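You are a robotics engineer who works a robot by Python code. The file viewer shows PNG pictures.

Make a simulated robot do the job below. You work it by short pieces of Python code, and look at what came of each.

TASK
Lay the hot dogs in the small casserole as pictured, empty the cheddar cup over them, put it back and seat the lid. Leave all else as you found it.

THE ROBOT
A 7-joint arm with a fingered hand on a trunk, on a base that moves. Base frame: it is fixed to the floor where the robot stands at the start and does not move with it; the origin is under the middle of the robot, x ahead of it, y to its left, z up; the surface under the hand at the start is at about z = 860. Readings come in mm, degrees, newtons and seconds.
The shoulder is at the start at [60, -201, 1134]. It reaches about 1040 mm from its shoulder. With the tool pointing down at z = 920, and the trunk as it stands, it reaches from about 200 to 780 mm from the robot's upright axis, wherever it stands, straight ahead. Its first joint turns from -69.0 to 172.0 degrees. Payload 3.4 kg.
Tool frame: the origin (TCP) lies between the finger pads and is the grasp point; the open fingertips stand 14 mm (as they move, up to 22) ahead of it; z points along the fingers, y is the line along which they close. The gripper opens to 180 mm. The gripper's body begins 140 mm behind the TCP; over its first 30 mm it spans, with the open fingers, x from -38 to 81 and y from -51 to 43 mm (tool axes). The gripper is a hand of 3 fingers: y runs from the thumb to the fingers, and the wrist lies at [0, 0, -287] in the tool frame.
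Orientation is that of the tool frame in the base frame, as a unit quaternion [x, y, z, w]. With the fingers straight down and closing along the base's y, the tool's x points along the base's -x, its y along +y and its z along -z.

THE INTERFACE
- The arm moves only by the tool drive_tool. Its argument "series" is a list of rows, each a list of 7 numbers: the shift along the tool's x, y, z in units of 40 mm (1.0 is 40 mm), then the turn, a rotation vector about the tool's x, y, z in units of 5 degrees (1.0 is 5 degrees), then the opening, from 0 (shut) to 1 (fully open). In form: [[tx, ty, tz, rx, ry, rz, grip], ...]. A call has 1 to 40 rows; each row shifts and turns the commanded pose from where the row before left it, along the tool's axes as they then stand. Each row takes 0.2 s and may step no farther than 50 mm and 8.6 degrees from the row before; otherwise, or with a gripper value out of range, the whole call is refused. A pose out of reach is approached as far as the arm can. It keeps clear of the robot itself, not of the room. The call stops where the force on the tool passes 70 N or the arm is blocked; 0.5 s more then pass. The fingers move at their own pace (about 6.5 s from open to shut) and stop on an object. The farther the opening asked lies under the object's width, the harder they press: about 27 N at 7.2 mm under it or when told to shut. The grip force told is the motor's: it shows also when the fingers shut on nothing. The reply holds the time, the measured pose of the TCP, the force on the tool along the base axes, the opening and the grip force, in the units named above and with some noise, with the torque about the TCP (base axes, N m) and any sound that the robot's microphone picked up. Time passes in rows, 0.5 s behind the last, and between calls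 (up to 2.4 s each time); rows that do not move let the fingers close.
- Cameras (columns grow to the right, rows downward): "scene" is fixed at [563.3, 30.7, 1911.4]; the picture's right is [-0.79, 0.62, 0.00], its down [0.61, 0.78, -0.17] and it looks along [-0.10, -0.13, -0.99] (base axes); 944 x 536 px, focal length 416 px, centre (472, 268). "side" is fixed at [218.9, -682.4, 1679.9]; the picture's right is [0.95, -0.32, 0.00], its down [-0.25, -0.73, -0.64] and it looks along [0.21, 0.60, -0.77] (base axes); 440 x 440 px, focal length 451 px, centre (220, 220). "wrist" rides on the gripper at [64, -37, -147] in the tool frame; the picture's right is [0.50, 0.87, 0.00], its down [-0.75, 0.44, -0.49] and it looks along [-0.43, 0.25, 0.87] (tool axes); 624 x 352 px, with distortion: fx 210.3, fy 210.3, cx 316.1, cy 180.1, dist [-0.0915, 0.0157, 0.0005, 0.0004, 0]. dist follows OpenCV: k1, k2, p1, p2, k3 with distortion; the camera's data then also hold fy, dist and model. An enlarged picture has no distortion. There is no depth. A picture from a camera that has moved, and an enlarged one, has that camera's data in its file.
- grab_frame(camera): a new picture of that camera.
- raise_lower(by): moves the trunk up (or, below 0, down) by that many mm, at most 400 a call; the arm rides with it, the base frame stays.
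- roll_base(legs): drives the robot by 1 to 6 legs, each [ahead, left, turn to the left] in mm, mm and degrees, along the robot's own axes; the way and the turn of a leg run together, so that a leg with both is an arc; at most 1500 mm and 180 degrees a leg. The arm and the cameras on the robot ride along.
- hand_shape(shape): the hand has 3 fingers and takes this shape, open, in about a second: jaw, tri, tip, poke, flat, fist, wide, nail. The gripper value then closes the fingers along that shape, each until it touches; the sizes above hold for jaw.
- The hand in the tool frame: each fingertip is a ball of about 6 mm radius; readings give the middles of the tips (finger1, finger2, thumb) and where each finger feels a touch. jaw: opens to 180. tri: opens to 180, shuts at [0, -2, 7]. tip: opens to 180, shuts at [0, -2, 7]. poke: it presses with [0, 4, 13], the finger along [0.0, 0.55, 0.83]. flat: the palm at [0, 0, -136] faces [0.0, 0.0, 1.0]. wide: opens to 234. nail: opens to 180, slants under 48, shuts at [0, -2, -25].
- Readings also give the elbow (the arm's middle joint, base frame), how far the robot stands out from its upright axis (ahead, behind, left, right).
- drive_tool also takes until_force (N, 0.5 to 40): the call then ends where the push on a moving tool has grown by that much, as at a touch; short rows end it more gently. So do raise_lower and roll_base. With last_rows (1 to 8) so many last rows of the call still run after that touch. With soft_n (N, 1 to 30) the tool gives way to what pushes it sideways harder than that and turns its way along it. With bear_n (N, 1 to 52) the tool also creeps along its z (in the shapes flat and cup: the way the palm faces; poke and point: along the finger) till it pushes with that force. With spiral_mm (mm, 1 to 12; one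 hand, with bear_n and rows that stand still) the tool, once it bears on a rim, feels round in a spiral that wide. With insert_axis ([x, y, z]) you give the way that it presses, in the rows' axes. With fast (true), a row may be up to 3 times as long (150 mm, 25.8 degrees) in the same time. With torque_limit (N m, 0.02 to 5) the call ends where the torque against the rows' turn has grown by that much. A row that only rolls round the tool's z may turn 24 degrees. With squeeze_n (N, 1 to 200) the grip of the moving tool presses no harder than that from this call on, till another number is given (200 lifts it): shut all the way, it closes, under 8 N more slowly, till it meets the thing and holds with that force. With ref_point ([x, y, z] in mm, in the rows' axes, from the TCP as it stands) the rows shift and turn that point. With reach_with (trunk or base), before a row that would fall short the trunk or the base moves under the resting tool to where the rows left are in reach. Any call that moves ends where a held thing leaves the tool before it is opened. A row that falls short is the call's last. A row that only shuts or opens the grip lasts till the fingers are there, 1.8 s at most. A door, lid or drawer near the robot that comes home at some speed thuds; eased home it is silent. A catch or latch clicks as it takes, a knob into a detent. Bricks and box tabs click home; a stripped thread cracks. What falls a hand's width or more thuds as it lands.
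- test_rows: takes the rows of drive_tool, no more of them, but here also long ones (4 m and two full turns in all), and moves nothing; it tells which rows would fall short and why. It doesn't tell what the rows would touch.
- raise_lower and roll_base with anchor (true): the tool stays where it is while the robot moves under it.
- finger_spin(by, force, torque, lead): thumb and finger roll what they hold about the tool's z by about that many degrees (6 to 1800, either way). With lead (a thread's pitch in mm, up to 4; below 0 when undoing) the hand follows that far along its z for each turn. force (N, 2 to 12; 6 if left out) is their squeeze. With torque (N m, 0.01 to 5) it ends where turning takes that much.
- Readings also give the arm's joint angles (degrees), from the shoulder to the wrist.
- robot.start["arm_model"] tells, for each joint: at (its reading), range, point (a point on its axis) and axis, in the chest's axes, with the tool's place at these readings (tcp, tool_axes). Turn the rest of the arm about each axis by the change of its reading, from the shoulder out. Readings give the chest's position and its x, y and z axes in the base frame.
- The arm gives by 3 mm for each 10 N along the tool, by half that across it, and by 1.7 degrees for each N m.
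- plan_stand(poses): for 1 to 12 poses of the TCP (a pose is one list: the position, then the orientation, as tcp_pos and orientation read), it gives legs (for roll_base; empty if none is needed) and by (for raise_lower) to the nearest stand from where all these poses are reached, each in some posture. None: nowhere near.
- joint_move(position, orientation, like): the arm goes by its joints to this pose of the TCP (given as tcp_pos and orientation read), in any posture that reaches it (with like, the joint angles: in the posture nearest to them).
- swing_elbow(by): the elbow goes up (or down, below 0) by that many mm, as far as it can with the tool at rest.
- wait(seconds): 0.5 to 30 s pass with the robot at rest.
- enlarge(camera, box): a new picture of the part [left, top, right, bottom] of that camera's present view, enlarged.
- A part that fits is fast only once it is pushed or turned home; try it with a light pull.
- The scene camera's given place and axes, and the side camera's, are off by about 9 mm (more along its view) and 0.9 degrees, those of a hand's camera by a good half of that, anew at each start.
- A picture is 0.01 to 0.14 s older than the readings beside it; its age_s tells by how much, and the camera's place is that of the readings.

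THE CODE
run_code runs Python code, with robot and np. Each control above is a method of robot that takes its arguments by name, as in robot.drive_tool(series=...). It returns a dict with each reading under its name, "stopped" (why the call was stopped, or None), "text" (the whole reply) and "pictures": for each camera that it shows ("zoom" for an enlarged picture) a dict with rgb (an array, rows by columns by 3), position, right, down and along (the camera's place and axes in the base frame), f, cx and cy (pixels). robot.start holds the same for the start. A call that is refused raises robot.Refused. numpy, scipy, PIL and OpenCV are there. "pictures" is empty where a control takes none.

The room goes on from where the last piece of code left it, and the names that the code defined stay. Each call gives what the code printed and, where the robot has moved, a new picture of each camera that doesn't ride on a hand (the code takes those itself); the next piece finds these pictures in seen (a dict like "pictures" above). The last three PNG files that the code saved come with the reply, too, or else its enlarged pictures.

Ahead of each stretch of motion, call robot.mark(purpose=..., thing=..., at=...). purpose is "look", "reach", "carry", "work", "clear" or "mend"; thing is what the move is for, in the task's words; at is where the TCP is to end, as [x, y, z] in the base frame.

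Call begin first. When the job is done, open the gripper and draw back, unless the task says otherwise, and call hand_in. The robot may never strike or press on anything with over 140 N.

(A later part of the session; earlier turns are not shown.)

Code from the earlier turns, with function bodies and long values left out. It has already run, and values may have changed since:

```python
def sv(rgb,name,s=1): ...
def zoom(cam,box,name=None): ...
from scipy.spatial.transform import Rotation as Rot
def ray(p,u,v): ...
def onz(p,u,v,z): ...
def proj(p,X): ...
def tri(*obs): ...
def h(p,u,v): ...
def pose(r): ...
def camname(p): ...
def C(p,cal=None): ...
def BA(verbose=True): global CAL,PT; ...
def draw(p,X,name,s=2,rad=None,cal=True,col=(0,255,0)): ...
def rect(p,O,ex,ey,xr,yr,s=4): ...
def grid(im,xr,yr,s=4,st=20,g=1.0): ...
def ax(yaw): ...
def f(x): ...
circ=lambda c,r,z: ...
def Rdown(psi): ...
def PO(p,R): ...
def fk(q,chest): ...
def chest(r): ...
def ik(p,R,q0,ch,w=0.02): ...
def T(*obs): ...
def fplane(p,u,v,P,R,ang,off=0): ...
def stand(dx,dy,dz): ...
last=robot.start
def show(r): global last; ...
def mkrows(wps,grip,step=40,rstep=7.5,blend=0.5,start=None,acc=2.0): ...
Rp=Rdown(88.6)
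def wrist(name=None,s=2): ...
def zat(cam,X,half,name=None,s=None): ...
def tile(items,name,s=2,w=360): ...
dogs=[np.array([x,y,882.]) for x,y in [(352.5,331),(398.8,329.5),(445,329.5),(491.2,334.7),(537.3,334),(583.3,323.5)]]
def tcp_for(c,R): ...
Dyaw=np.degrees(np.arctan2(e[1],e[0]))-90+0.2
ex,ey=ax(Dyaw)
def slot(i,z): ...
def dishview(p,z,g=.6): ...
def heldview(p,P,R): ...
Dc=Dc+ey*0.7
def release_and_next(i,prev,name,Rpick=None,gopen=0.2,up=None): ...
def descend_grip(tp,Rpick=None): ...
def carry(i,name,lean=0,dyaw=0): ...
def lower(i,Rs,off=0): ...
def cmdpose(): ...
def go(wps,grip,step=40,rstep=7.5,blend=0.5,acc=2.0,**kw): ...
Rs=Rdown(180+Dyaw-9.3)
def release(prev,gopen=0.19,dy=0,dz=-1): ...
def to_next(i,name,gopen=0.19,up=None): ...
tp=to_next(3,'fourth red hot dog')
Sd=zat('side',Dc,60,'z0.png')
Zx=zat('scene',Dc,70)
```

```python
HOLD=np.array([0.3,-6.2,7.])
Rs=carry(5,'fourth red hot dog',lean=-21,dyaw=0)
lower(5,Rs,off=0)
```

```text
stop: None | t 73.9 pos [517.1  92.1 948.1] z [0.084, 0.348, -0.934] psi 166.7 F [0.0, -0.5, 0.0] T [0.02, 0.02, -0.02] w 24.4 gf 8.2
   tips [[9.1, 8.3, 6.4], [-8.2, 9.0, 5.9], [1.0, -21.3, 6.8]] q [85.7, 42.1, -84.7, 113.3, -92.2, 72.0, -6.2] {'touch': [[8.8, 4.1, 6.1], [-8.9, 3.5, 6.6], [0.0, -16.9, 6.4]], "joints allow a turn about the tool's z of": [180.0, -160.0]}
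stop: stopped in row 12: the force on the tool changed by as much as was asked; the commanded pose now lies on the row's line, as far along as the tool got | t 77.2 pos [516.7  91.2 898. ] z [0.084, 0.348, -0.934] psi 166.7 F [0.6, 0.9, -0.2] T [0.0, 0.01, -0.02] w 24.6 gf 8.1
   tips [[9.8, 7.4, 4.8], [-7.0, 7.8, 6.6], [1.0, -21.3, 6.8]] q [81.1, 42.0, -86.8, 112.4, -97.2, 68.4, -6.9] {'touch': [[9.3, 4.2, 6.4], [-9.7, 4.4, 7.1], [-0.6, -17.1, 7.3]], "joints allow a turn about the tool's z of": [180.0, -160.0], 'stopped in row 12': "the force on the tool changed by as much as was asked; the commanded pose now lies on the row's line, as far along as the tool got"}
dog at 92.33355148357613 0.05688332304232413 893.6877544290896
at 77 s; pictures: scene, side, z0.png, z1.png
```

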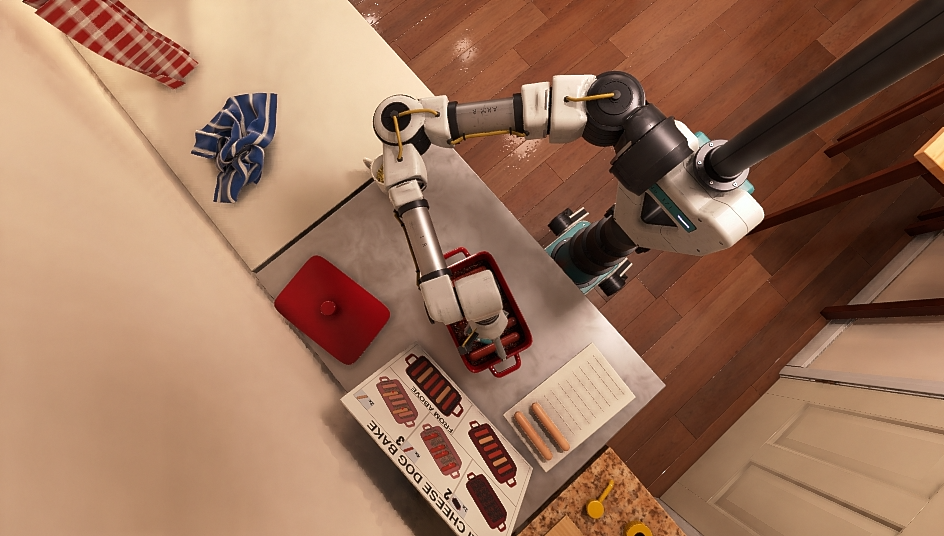

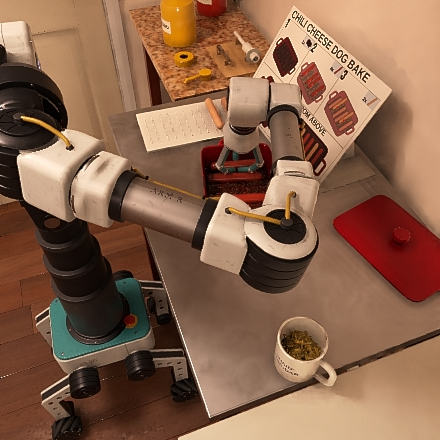

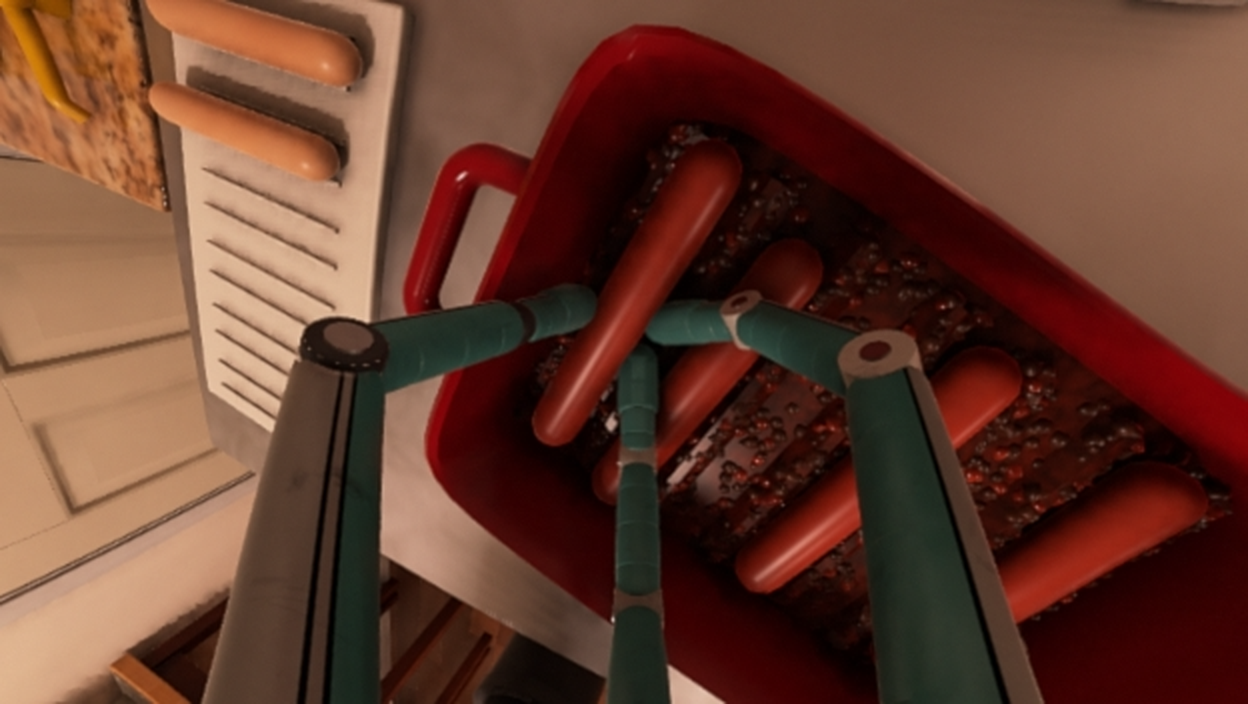

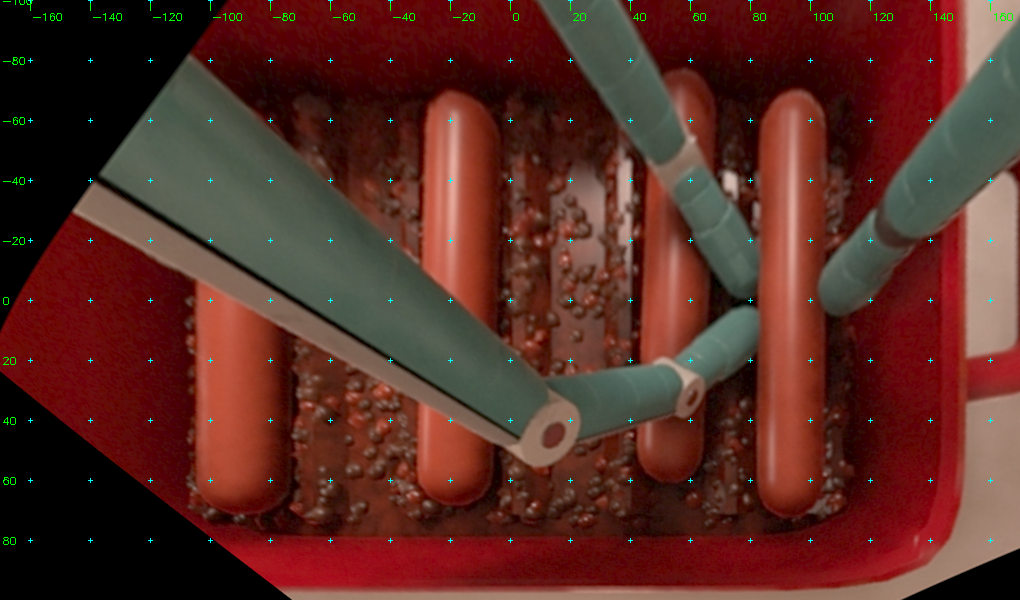

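```python
P,R=pose(last)
robot.mark(purpose='clear',thing='fourth red hot dog',at=(P+[0,0,40]).tolist())
show(robot.drive_tool(series=[[0,0,0,0,0,0,0.19]]))
w=wrist('z0.png');sv(dishview(w,890),'z1.png')
```

```text
stop: None | t 78.4 pos [514.7  92.4 898.3] z [0.084, 0.348, -0.934] psi 166.7 F [0.3, 3.9, 5.1] T [0.01, 0.0, -0.03] w 35.4 gf 0.0
   tips [[21.1, 9.5, 6.3], [-20.5, 10.0, 7.7], [0.0, -23.8, 7.0]] q [81.2, 42.1, -86.7, 112.6, -97.1, 68.4, -6.8] {'mean force': [0.33, 1.63, 2.42], 'touch': [[21.9, 14.3, 11.5], [-23.6, 15.1, 11.5], None], "joints allow a turn about the tool's z of": [180.0, -160.0]}
at 78 s; pictures: scene, side, z0.png, z1.png
```

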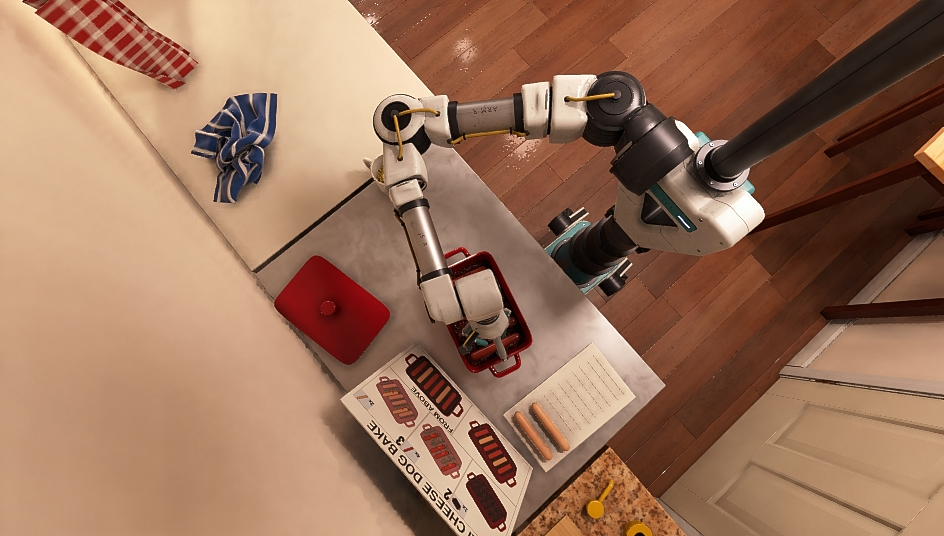

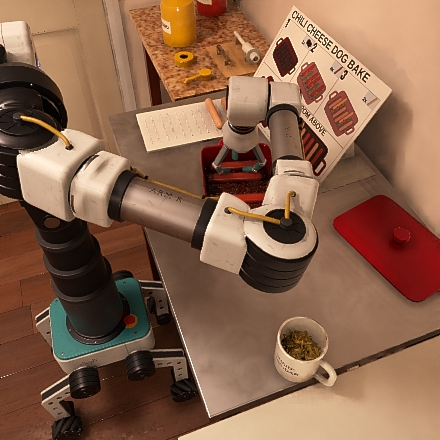

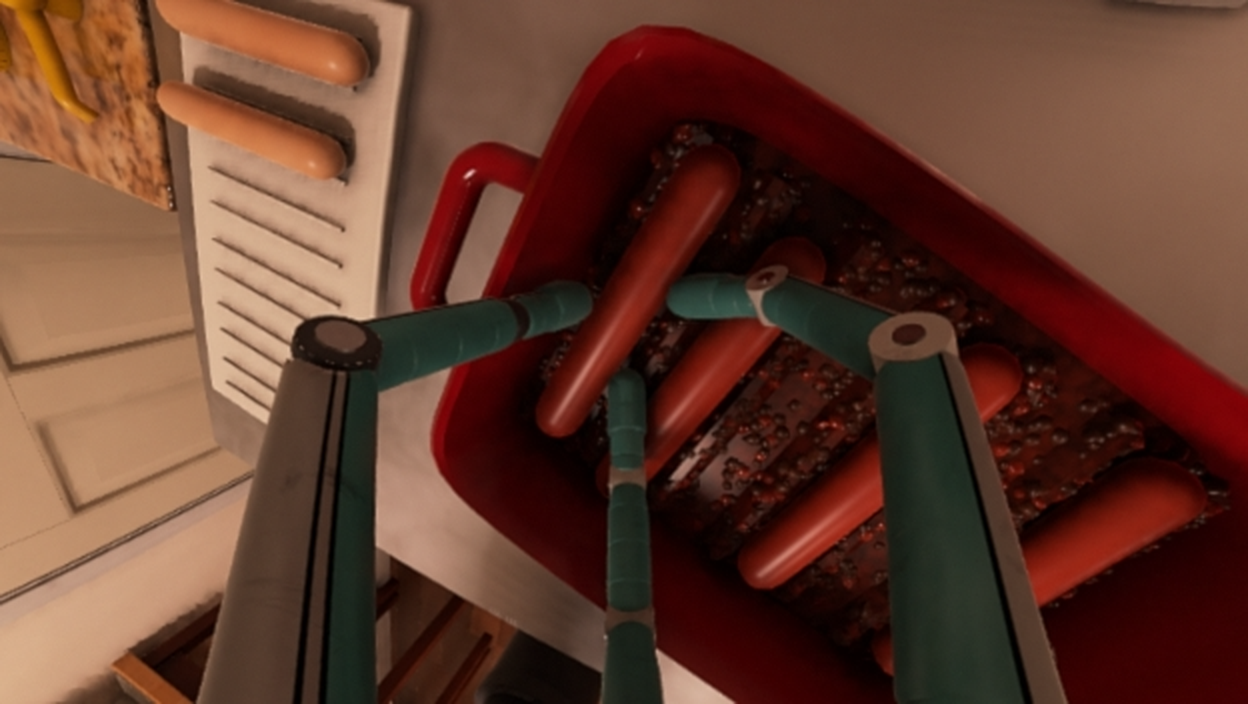

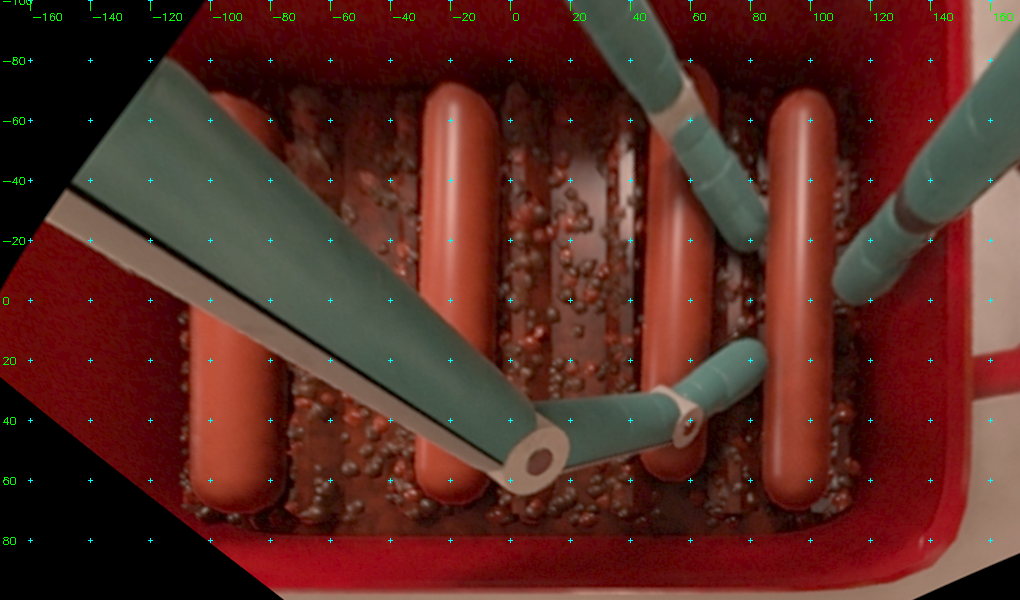

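```python
def Rlean(lean,dyaw=0): return Rot.from_rotvec(-ex*np.radians(lean))*Rdown(180+Dyaw+dyaw)
def dp(y,x,z): p=Dc+ey*y+ex*x;p[2]=z;return p
P,R=pose(last);HOLD=np.array([0,-6.2,6.7]);Rm=Rlean(-4,-2.3)
robot.mark(purpose='mend',thing='third red hot dog',at=tcp_for(dp(55.5,-8,890),Rm).tolist())
go([(P+[0,0,22]-ey*3,R,8),(tcp_for(dp(55.5,-8,922),Rm),Rm,12)],lambda s:.19 if s<.3 else .215,rstep=4)
w=wrist('z0.png');sv(dishview(w,889),'z1.png')
```

```text
stop: None | t 81.0 pos [501.3  58.7 927.6] z [0.016, 0.07, -0.997] psi 164.5 F [0.7, 0.3, -0.6] T [0.01, 0.02, 0.01] w 39.4 gf 0.0
   tips [[21.7, 13.3, 7.1], [-22.9, 12.5, 7.3], [-0.1, -25.9, 7.1]] q [89.3, 34.6, -89.0, 109.6, -92.6, 86.2, 0.5] {"joints allow a turn about the tool's z of": [170.0, -170.0]}
at 81 s; pictures: scene, side, z0.png, z1.png
```

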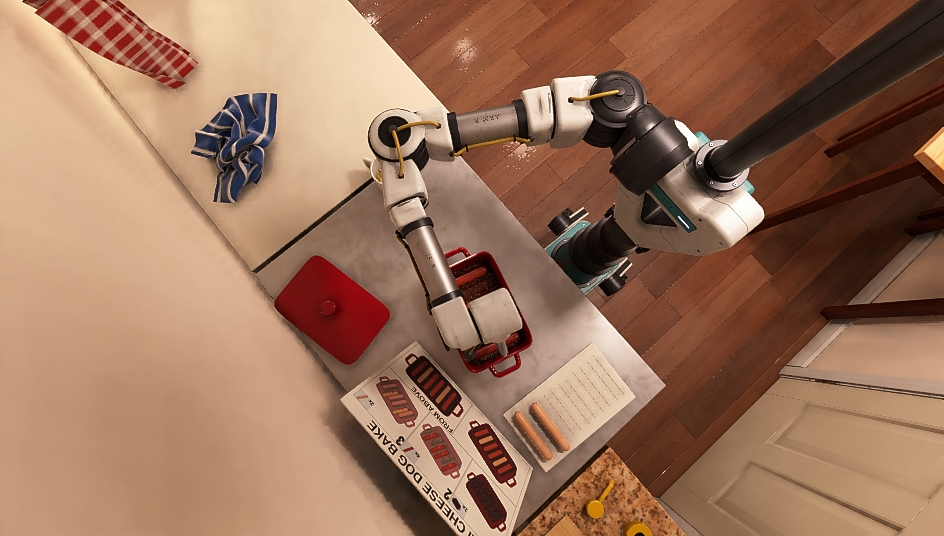

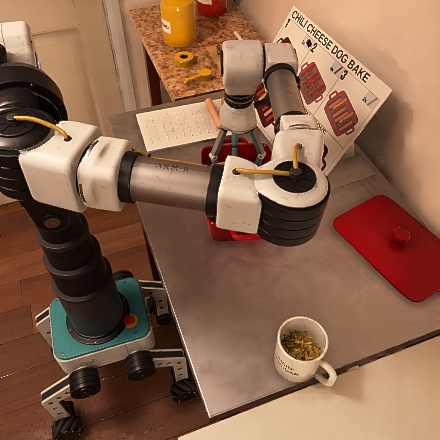

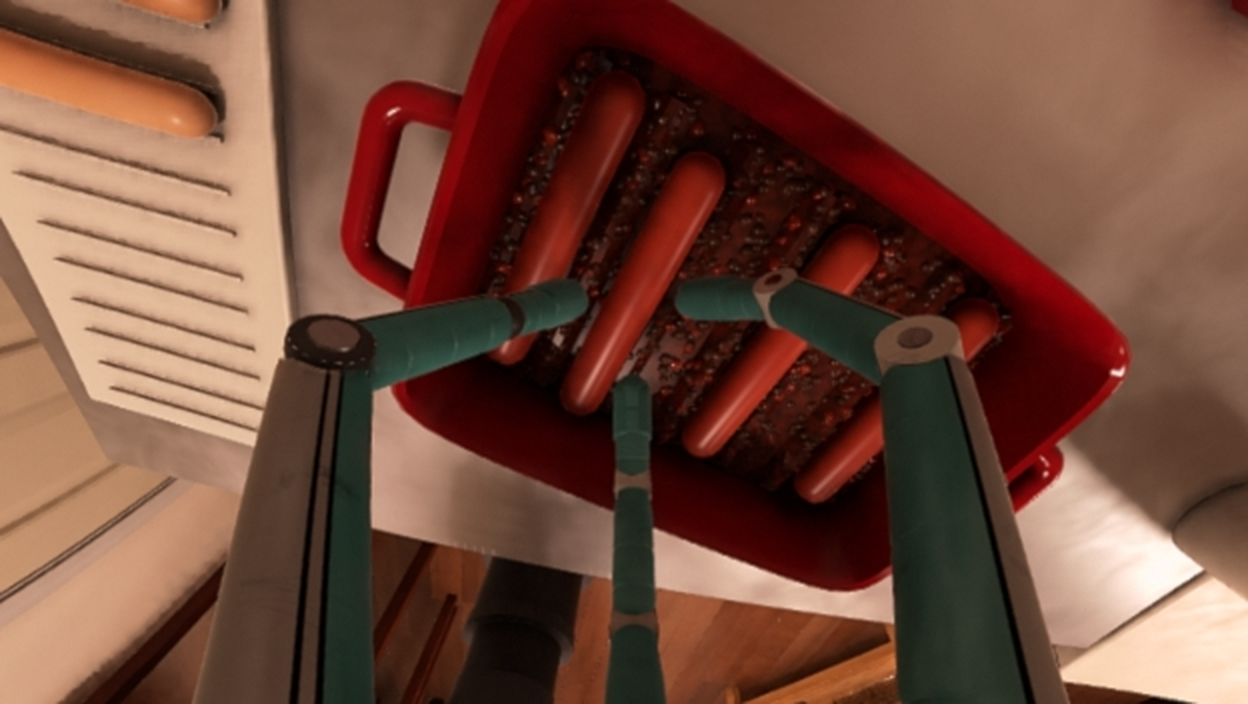

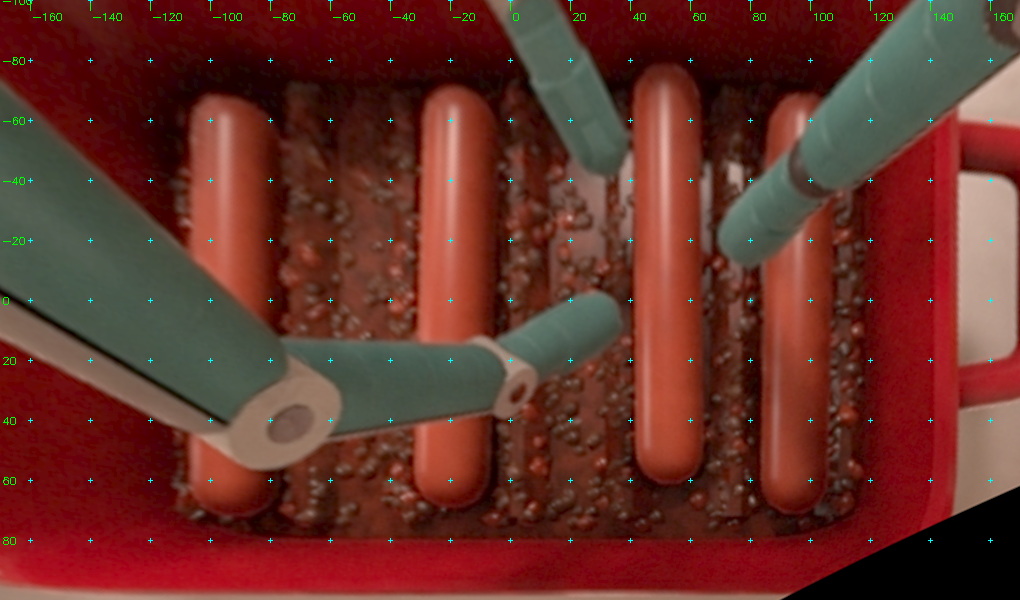

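```python
Rm=Rlean(-2,0)
tp=tcp_for(dp(53.7,-8,888.5),Rm)
robot.mark(purpose='mend',thing='third red hot dog',at=tp.tolist())
r=go([(tp+[0,0,20],Rm),(tp+[0,0,6],Rm),(tp,Rm,2.5)],0.215,step=6,until_force=2)
if pose(r)[0][2]<898.5:
    show(robot.drive_tool(series=[[0,0,0,0,0,0,0]],squeeze_n=7))
w=wrist('z0.png');sv(dishview(w,889),'z1.png');sv(heldview(w,*pose(last)),'z2.png')
```

```text
stop: stopped in row 9: the force on the tool changed by as much as was asked; the commanded pose now lies on the row's line, as far along as the tool got | t 83.3 pos [501.4  56.6 897.5] z [0.006, 0.034, -0.999] psi 166.7 F [-0.4, 0.5, 0.7] T [0.05, 0.02, -0.03] w 39.3 gf 0.1
   tips [[21.7, 13.3, 7.1], [-22.1, 13.4, 7.2], [-0.1, -25.9, 7.1]] q [87.4, 33.2, -91.1, 108.3, -95.2, 85.9, -1.6] {'touch': [None, [-22.4, 13.3, 15.2], None], "joints allow a turn about the tool's z of": [170.0, -170.0], 'stopped in row 9': "the force on the tool changed by as much as was asked; the commanded pose now lies on the row's line, as far along as the tool got"}
stop: None | t 85.7 pos [502.   57.1 897. ] z [0.008, 0.033, -0.999] psi 166.8 F [-0.3, 0.1, 0.7] T [0.02, 0.0, 0.03] w 17.5 gf 7.1
   tips [[3.9, 4.9, 7.7], [-5.0, 4.8, 7.3], [0.3, -23.2, 7.4]] q [87.4, 33.2, -91.1, 108.2, -95.3, 85.8, -1.7] {'mean force': [-0.3, -0.42, 1.44], 'touch': [[2.3, 2.1, 8.2], [-4.0, 2.6, 8.4], [0.1, -18.4, 7.1]], "joints allow a turn about the tool's z of": [170.0, -170.0]}
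at 86 s; pictures: scene, side, z0.png, z1.png, z2.png
```

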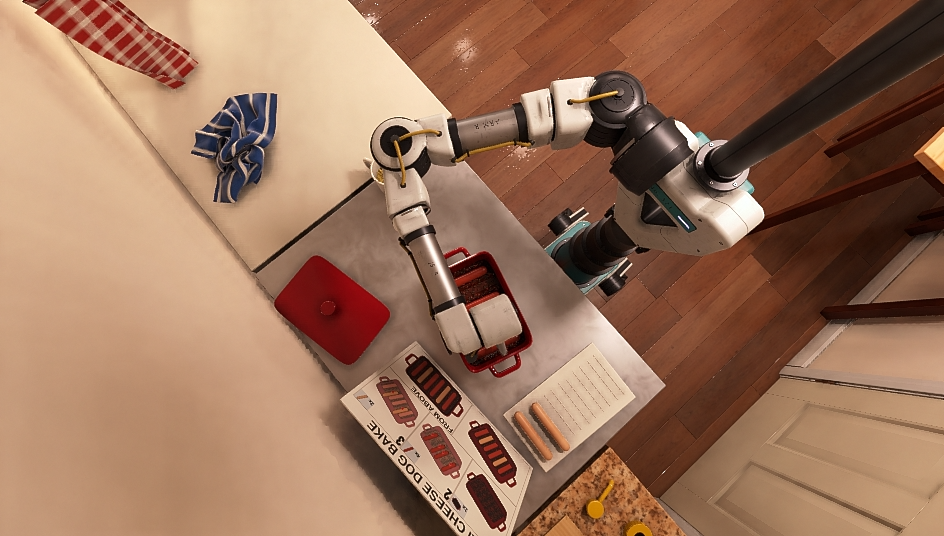

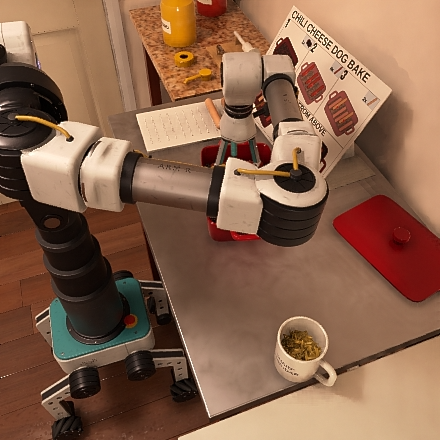

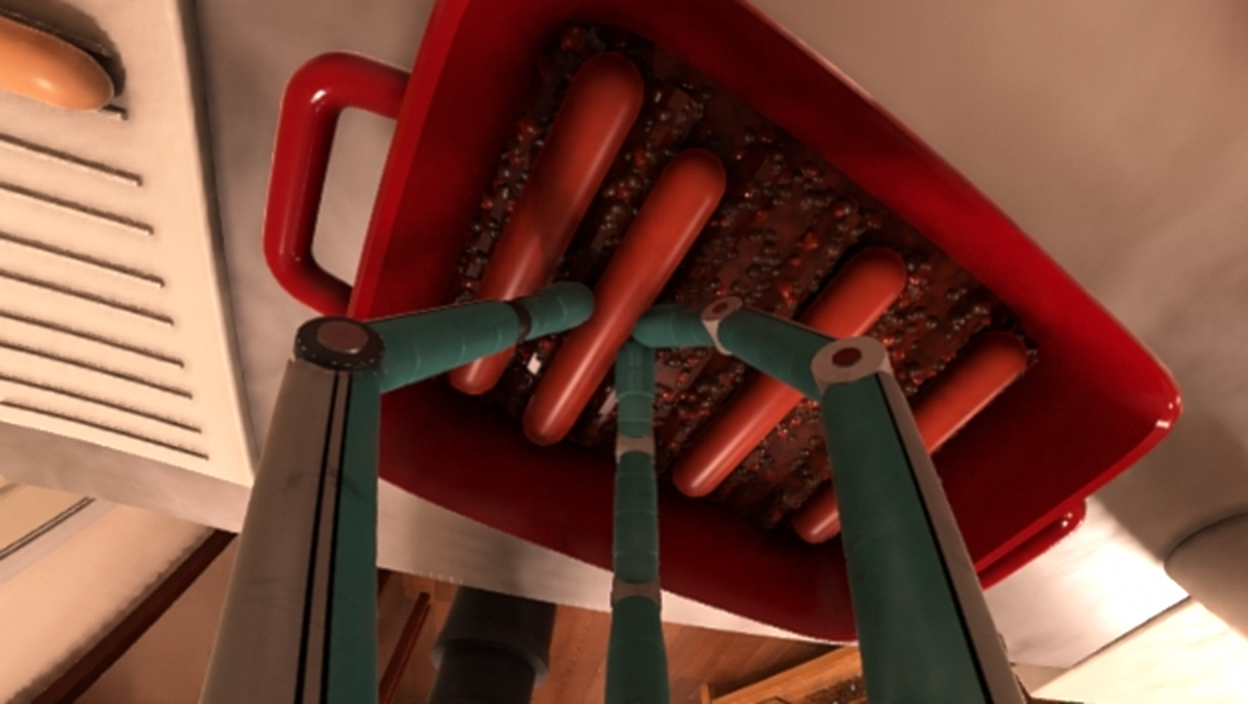

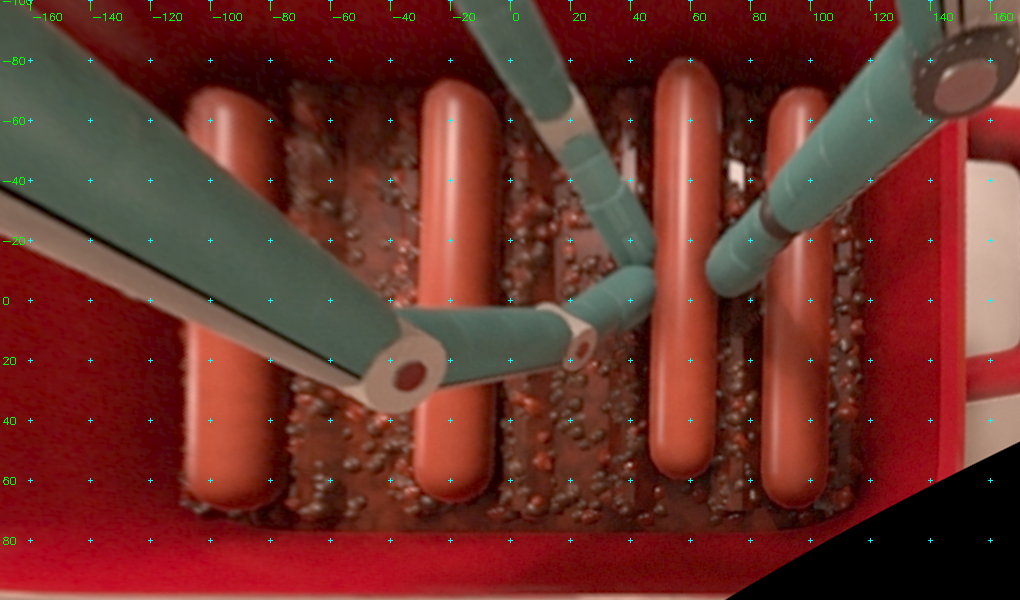

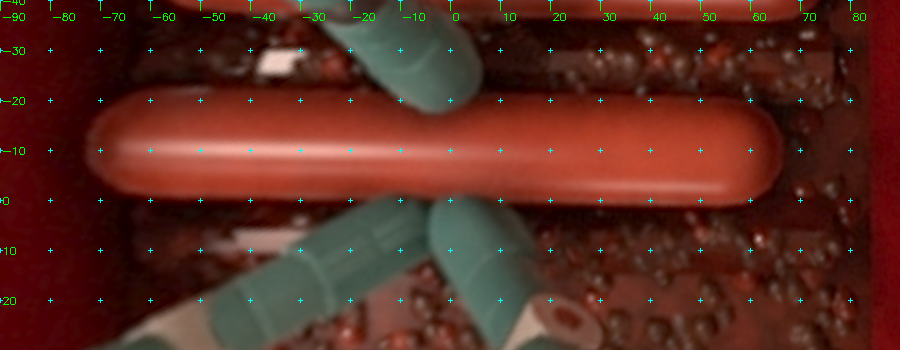

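```python
HOLD=np.array([-2,-10.5,7.5]);Rs=Rlean(0,1);P,R=pose(last)
robot.mark(purpose='mend',thing='third red hot dog',at=tcp_for(slot(3,889),Rs).tolist())
r=go([(P+[0,0,18]+ex*2,R),(tcp_for(slot(3,908),Rs),Rs),(tcp_for(slot(3,895),Rs),Rs),(tcp_for(slot(3,888),Rs),Rs,2.5)],0,step=5,until_force=4)
w=wrist('z0.png');sv(dishview(w,890),'z1.png')
```

```text
stop: stopped in row 19: the force on the tool changed by as much as was asked; the commanded pose now lies on the row's line, as far along as the tool got | t 90.1 pos [503.   15.2 898.1] z [-0.002, 0.002, -1.0] psi 167.7 F [0.0, 0.3, 0.9] T [-0.01, 0.0, 0.0] w 17.9 gf 7.1
   tips [[3.9, 4.9, 7.7], [-5.0, 4.8, 7.3], [0.3, -23.2, 7.4]] q [87.5, 38.0, -91.1, 109.8, -95.1, 87.4, -5.8] {'touch': [[2.5, 2.0, 8.0], [-2.9, 1.8, 8.2], [-0.1, -19.6, 7.9]], "joints allow a turn about the tool's z of": [180.0, -160.0], 'stopped in row 19': "the force on the tool changed by as much as was asked; the commanded pose now lies on the row's line, as far along as the tool got"}
at 90 s; pictures: scene, side, z0.png, z1.png
```

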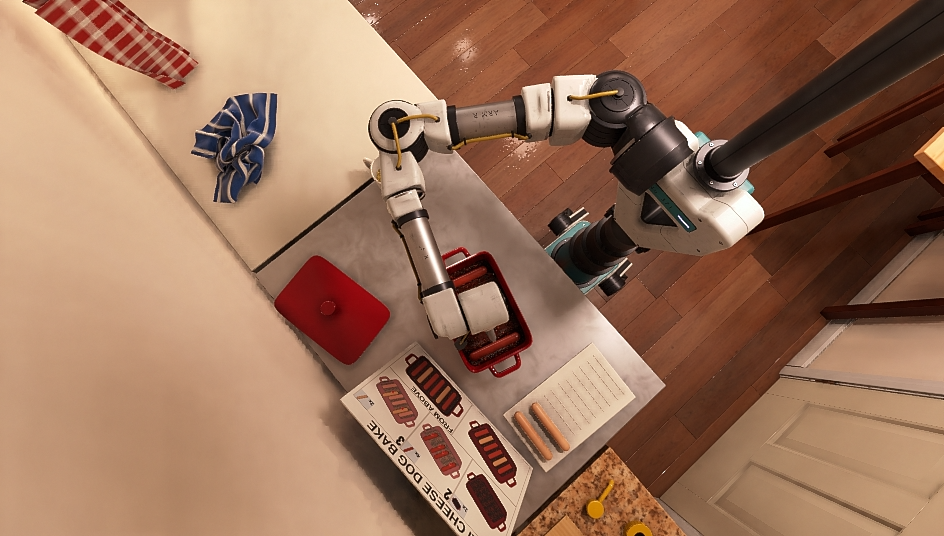

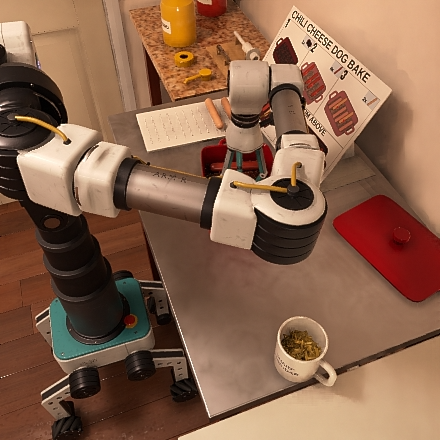

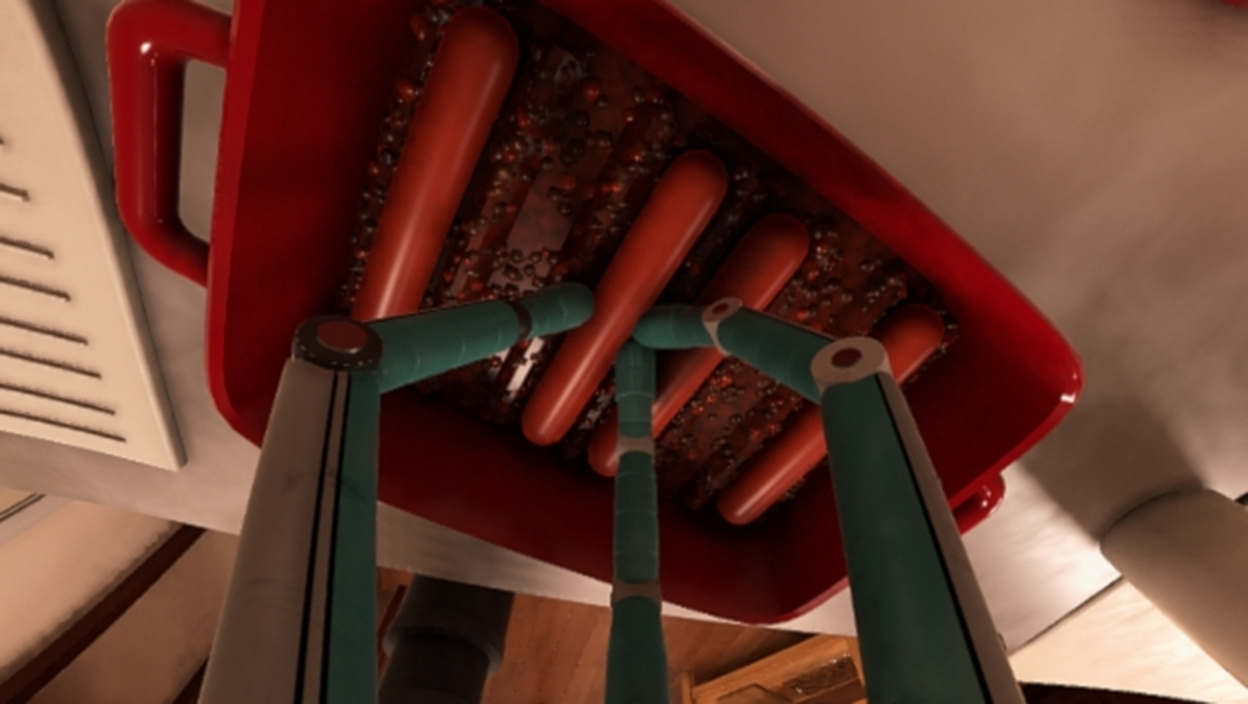

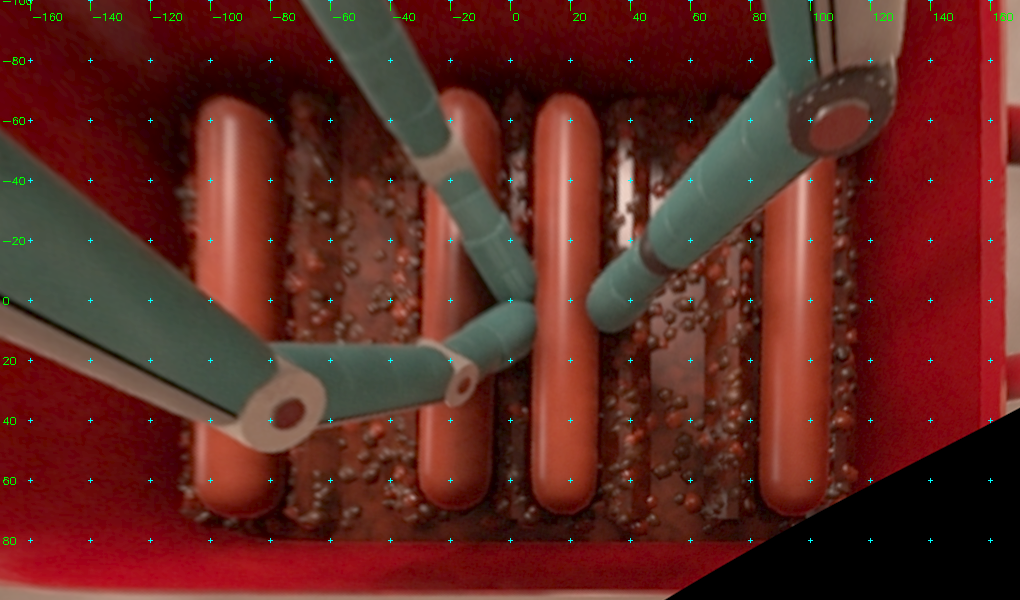

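```python
def release(prev,gopen=0.2):
    P,R=pose(last)
    robot.mark(purpose='clear',thing=prev,at=(P+[0,0,60]).tolist())
    r=show(robot.drive_tool(series=[[0,0,0,0,0,0,gopen]]))
    t=np.array(r['fingertips']);return min(t[0,1],t[1,1])-t[2,1]
def to_next(i,name,gopen=0.2):
    P,R=pose(last);t=np.array(last['fingertips']);mid=(t[:2,1].mean()+t[2,1])/2
    sh=R.apply([0,HOLD[1]-mid,0]);print('recentre',HOLD[1]-mid)
    tp=dogs[i]-Rp.apply([0,-6.0,6.9])
    robot.mark(purpose='reach',thing=name,at=tp.tolist())
    go([(P+sh+[0,0,3],R,2.5),(P+sh+[0,0,20],R,9),(P+sh+[0,0,85],R,28),(tp+[0,0,90],Rp),(tp+[0,0,26],Rp,25)],lambda s:gopen if s<.3 else .235,step=38,rstep=7)
    return tp
gap=release('third red hot dog');print('gap',gap)
if gap>34:
    tp=to_next(4,'first pale hot dog')
    w=descend_grip(tp)
    Sd=zat('side',Dc,60,'z0.png')
else:
    w=wrist('z0.png');sv(dishview(w,890),'z1.png')
```

```text
stop: None | t 91.3 pos [501.8  15.9 897.6] z [-0.002, 0.002, -1.0] psi 167.6 F [0.9, -0.1, -0.1] T [0.03, 0.0, 0.02] w 36.1 gf 0.1
   tips [[21.3, 13.5, 7.2], [-21.8, 11.5, 7.2], [-0.1, -25.7, 7.9]] q [87.5, 37.9, -91.1, 109.8, -95.1, 87.4, -5.6] {'mean force': [-0.02, 0.05, 0.64], "joints allow a turn about the tool's z of": [180.0, -160.0]}
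gap 37.2
recentre -3.9000000000000004
stop: None | t 96.2 pos [531.6 336.  914. ] z [-0.006, 0.0, -1.0] psi 88.9 F [-0.2, 0.4, -0.5] T [0.02, 0.02, -0.01] w 43.0 gf 0.0
   tips [[24.4, 14.6, 7.3], [-22.6, 13.0, 7.0], [-0.1, -27.7, 6.8]] q [90.5, -10.5, -92.4, 64.9, -90.7, 87.4, 76.5] {"joints allow a turn about the tool's z of": [90.0, -240.0]}
stop: None | t 98.2 pos [529.4 334.7 889.3] z [-0.006, 0.0, -1.0] psi 88.9 F [0.5, 0.6, 0.7] T [0.02, -0.01, -0.02] w 43.0 gf 0.1
   tips [[24.4, 14.6, 7.3], [-22.6, 13.0, 7.0], [-0.1, -27.7, 6.8]] q [88.6, -10.4, -93.8, 64.8, -92.0, 85.6, 76.6] {"joints allow a turn about the tool's z of": [90.0, -240.0]}
stop: None | t 100.9 pos [529.1 334.7 889. ] z [-0.006, 0.003, -1.0] psi 88.9 F [-1.4, -0.2, 0.1] T [0.0, 0.03, 0.01] w 23.3 gf 8.5
   tips [[1.9, 5.6, 6.4], [-8.8, 6.2, 5.3], [-0.8, -22.8, 6.4]] q [88.5, -10.4, -93.8, 64.9, -92.0, 85.6, 76.6] {'mean force': [-0.38, -0.1, 0.47], 'touch': [[2.1, 1.8, 6.7], [-8.0, 2.5, 5.2], [-0.8, -19.5, 6.9]], "joints allow a turn about the tool's z of": [90.0, -240.0]}
at 101 s; pictures: scene, side, z2.png, z0.png
```

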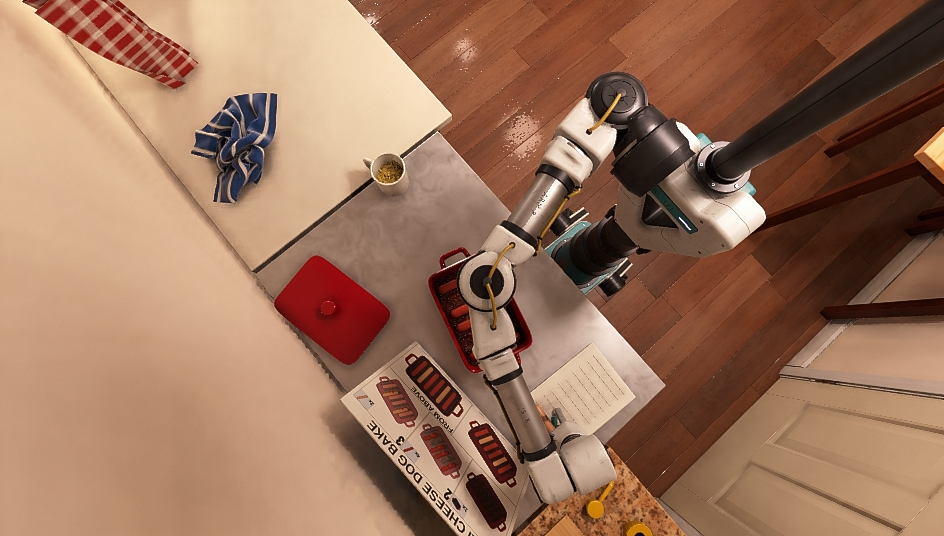

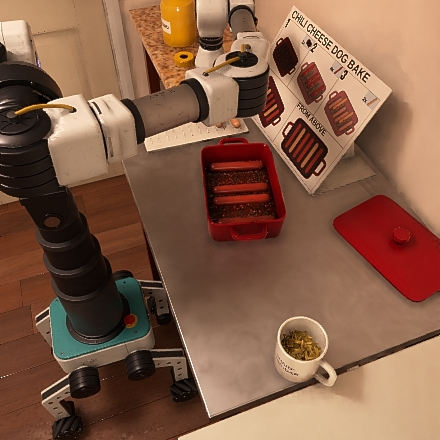

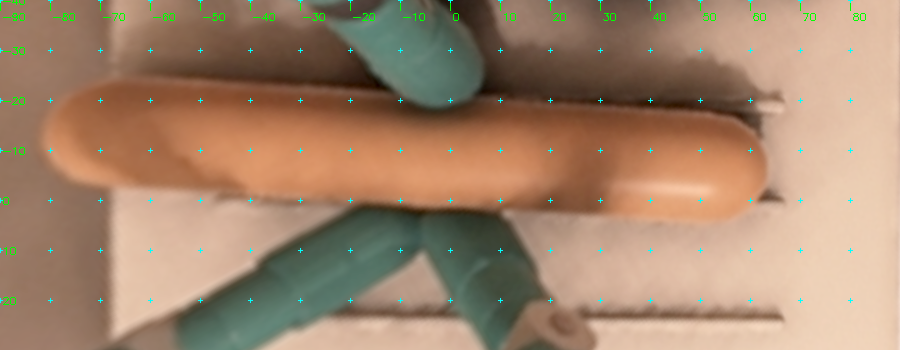

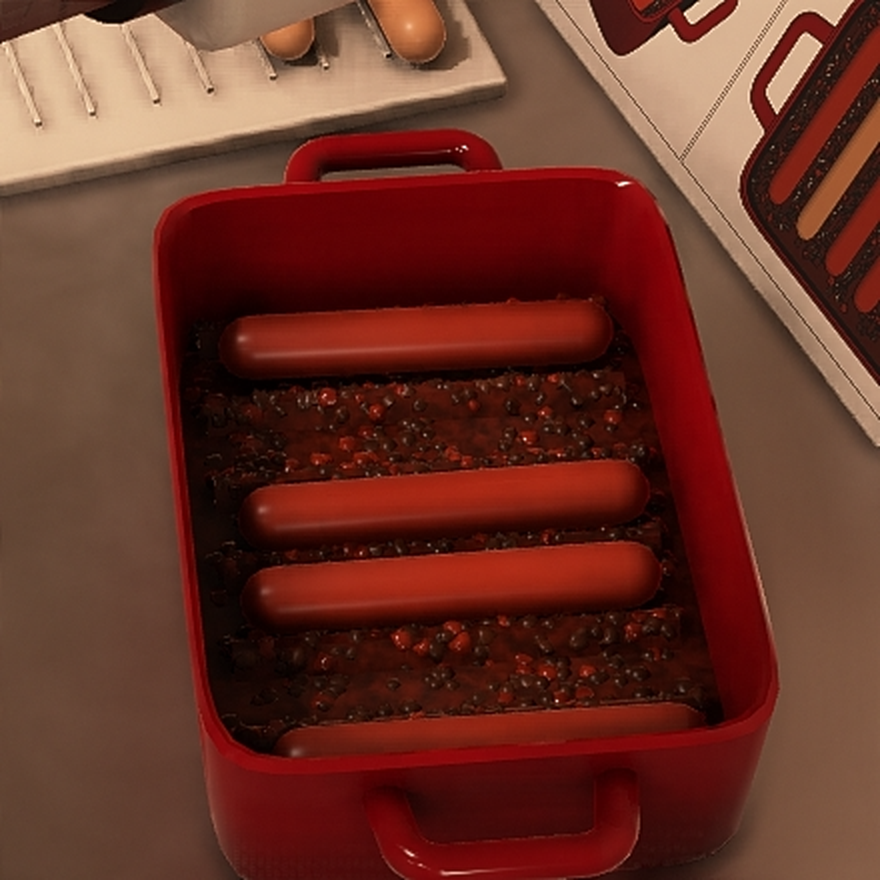

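```python
HOLD=np.array([-6,-10.3,5.])
Rs=carry(1,'first pale hot dog',lean=-4,dyaw=3.8)
w=wrist('z0.png');sv(dishview(w,889),'z1.png');sv(heldview(w,*pose(last)),'z2.png')
```

```text
stop: None | t 105.8 pos [489.2 -53.9 948. ] z [0.017, 0.065, -0.998] psi 170.7 F [0.2, 0.8, -0.2] T [-0.03, 0.02, 0.01] w 22.8 gf 7.7
   tips [[2.0, 5.7, 5.7], [-10.2, 4.2, 4.6], [-0.9, -23.8, 7.7]] q [89.7, 52.7, -86.0, 117.2, -90.2, 88.7, -16.3] {'touch': [[2.1, 1.0, 7.1], [-9.3, 0.1, 6.4], [-0.1, -19.3, 7.4]], "joints allow a turn about the tool's z of": [190.0, -150.0]}
at 106 s; pictures: scene, side, z0.png, z1.png, z2.png
```

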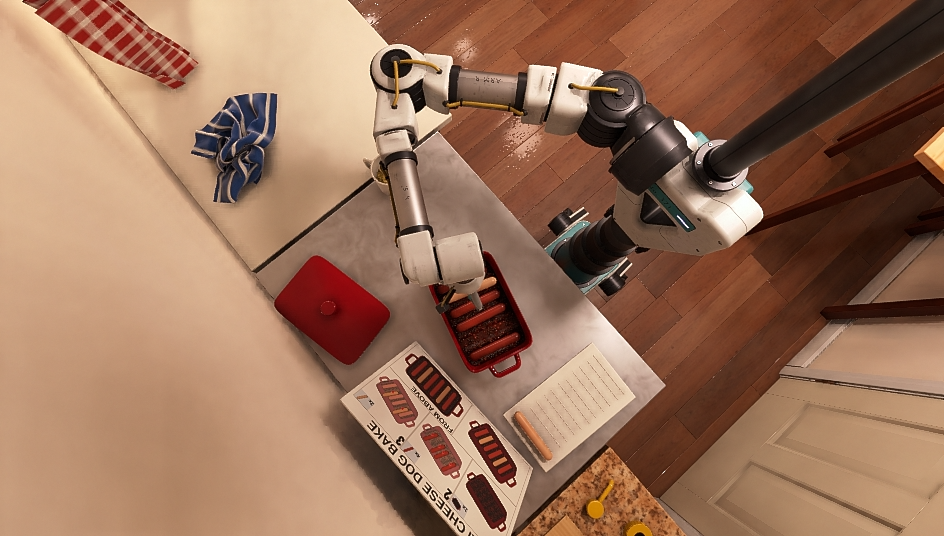

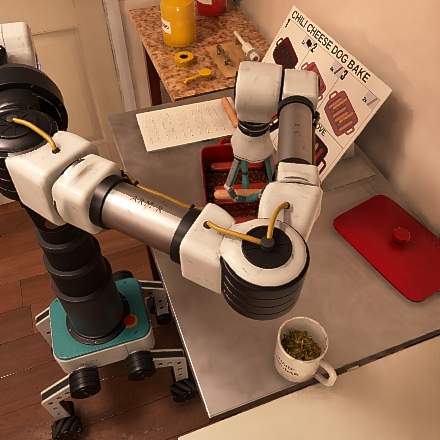

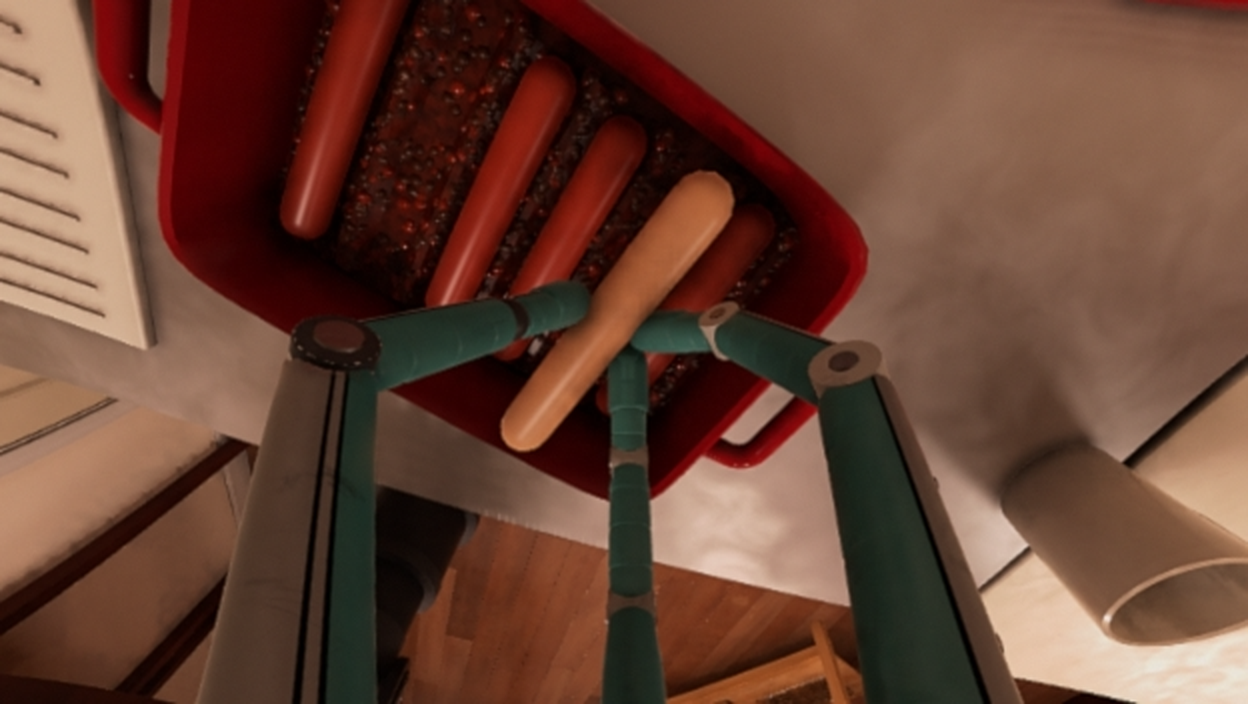

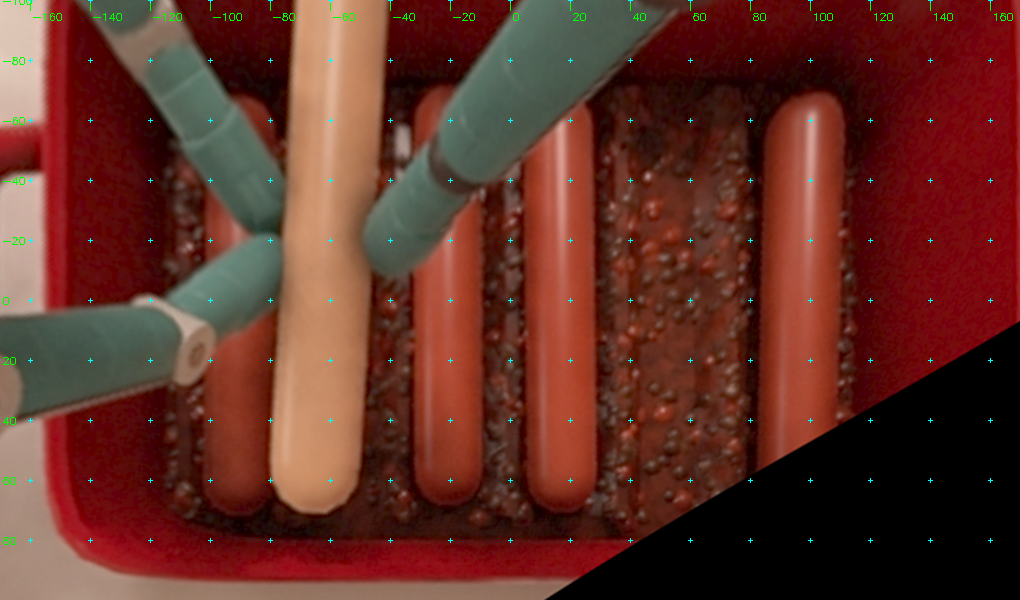

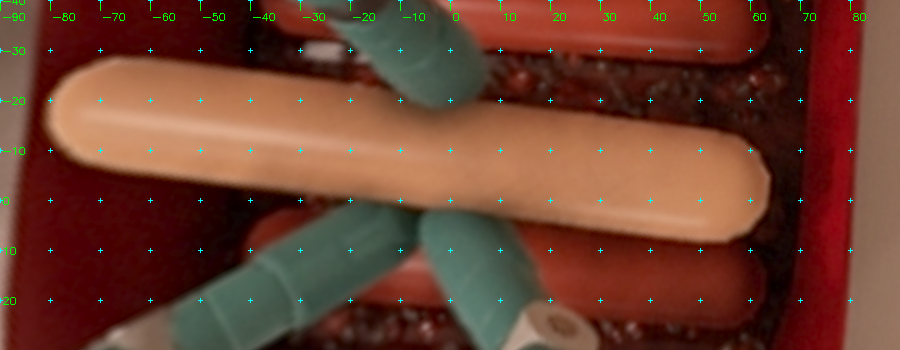

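```python
HOLD=np.array([-5,-10.6,4.])
Rs=Rlean(-3,7.3)
lower(1,Rs,off=-0.5)
```

```text
stop: stopped in row 13: the force on the tool changed by as much as was asked; the commanded pose now lies on the row's line, as far along as the tool got | t 109.3 pos [489.3 -56.9 898.2] z [0.011, 0.057, -0.998] psi 173.8 F [0.1, -0.8, -1.0] T [0.02, -0.01, 0.01] w 22.4 gf 8.4
   tips [[1.7, 5.3, 7.0], [-10.2, 4.2, 4.6], [-0.9, -23.8, 7.7]] q [85.0, 52.4, -88.3, 116.5, -95.4, 85.2, -19.8] {'touch': [[2.3, 1.3, 8.2], [-8.8, 0.1, 6.2], [-0.2, -20.6, 7.3]], "joints allow a turn about the tool's z of": [190.0, -150.0], 'stopped in row 13': "the force on the tool changed by as much as was asked; the commanded pose now lies on the row's line, as far along as the tool got"}
dog at -56.27954398251485 0.4348459608409261 894.80087959615
at 109 s; pictures: scene, side, z0.png, z1.png
```

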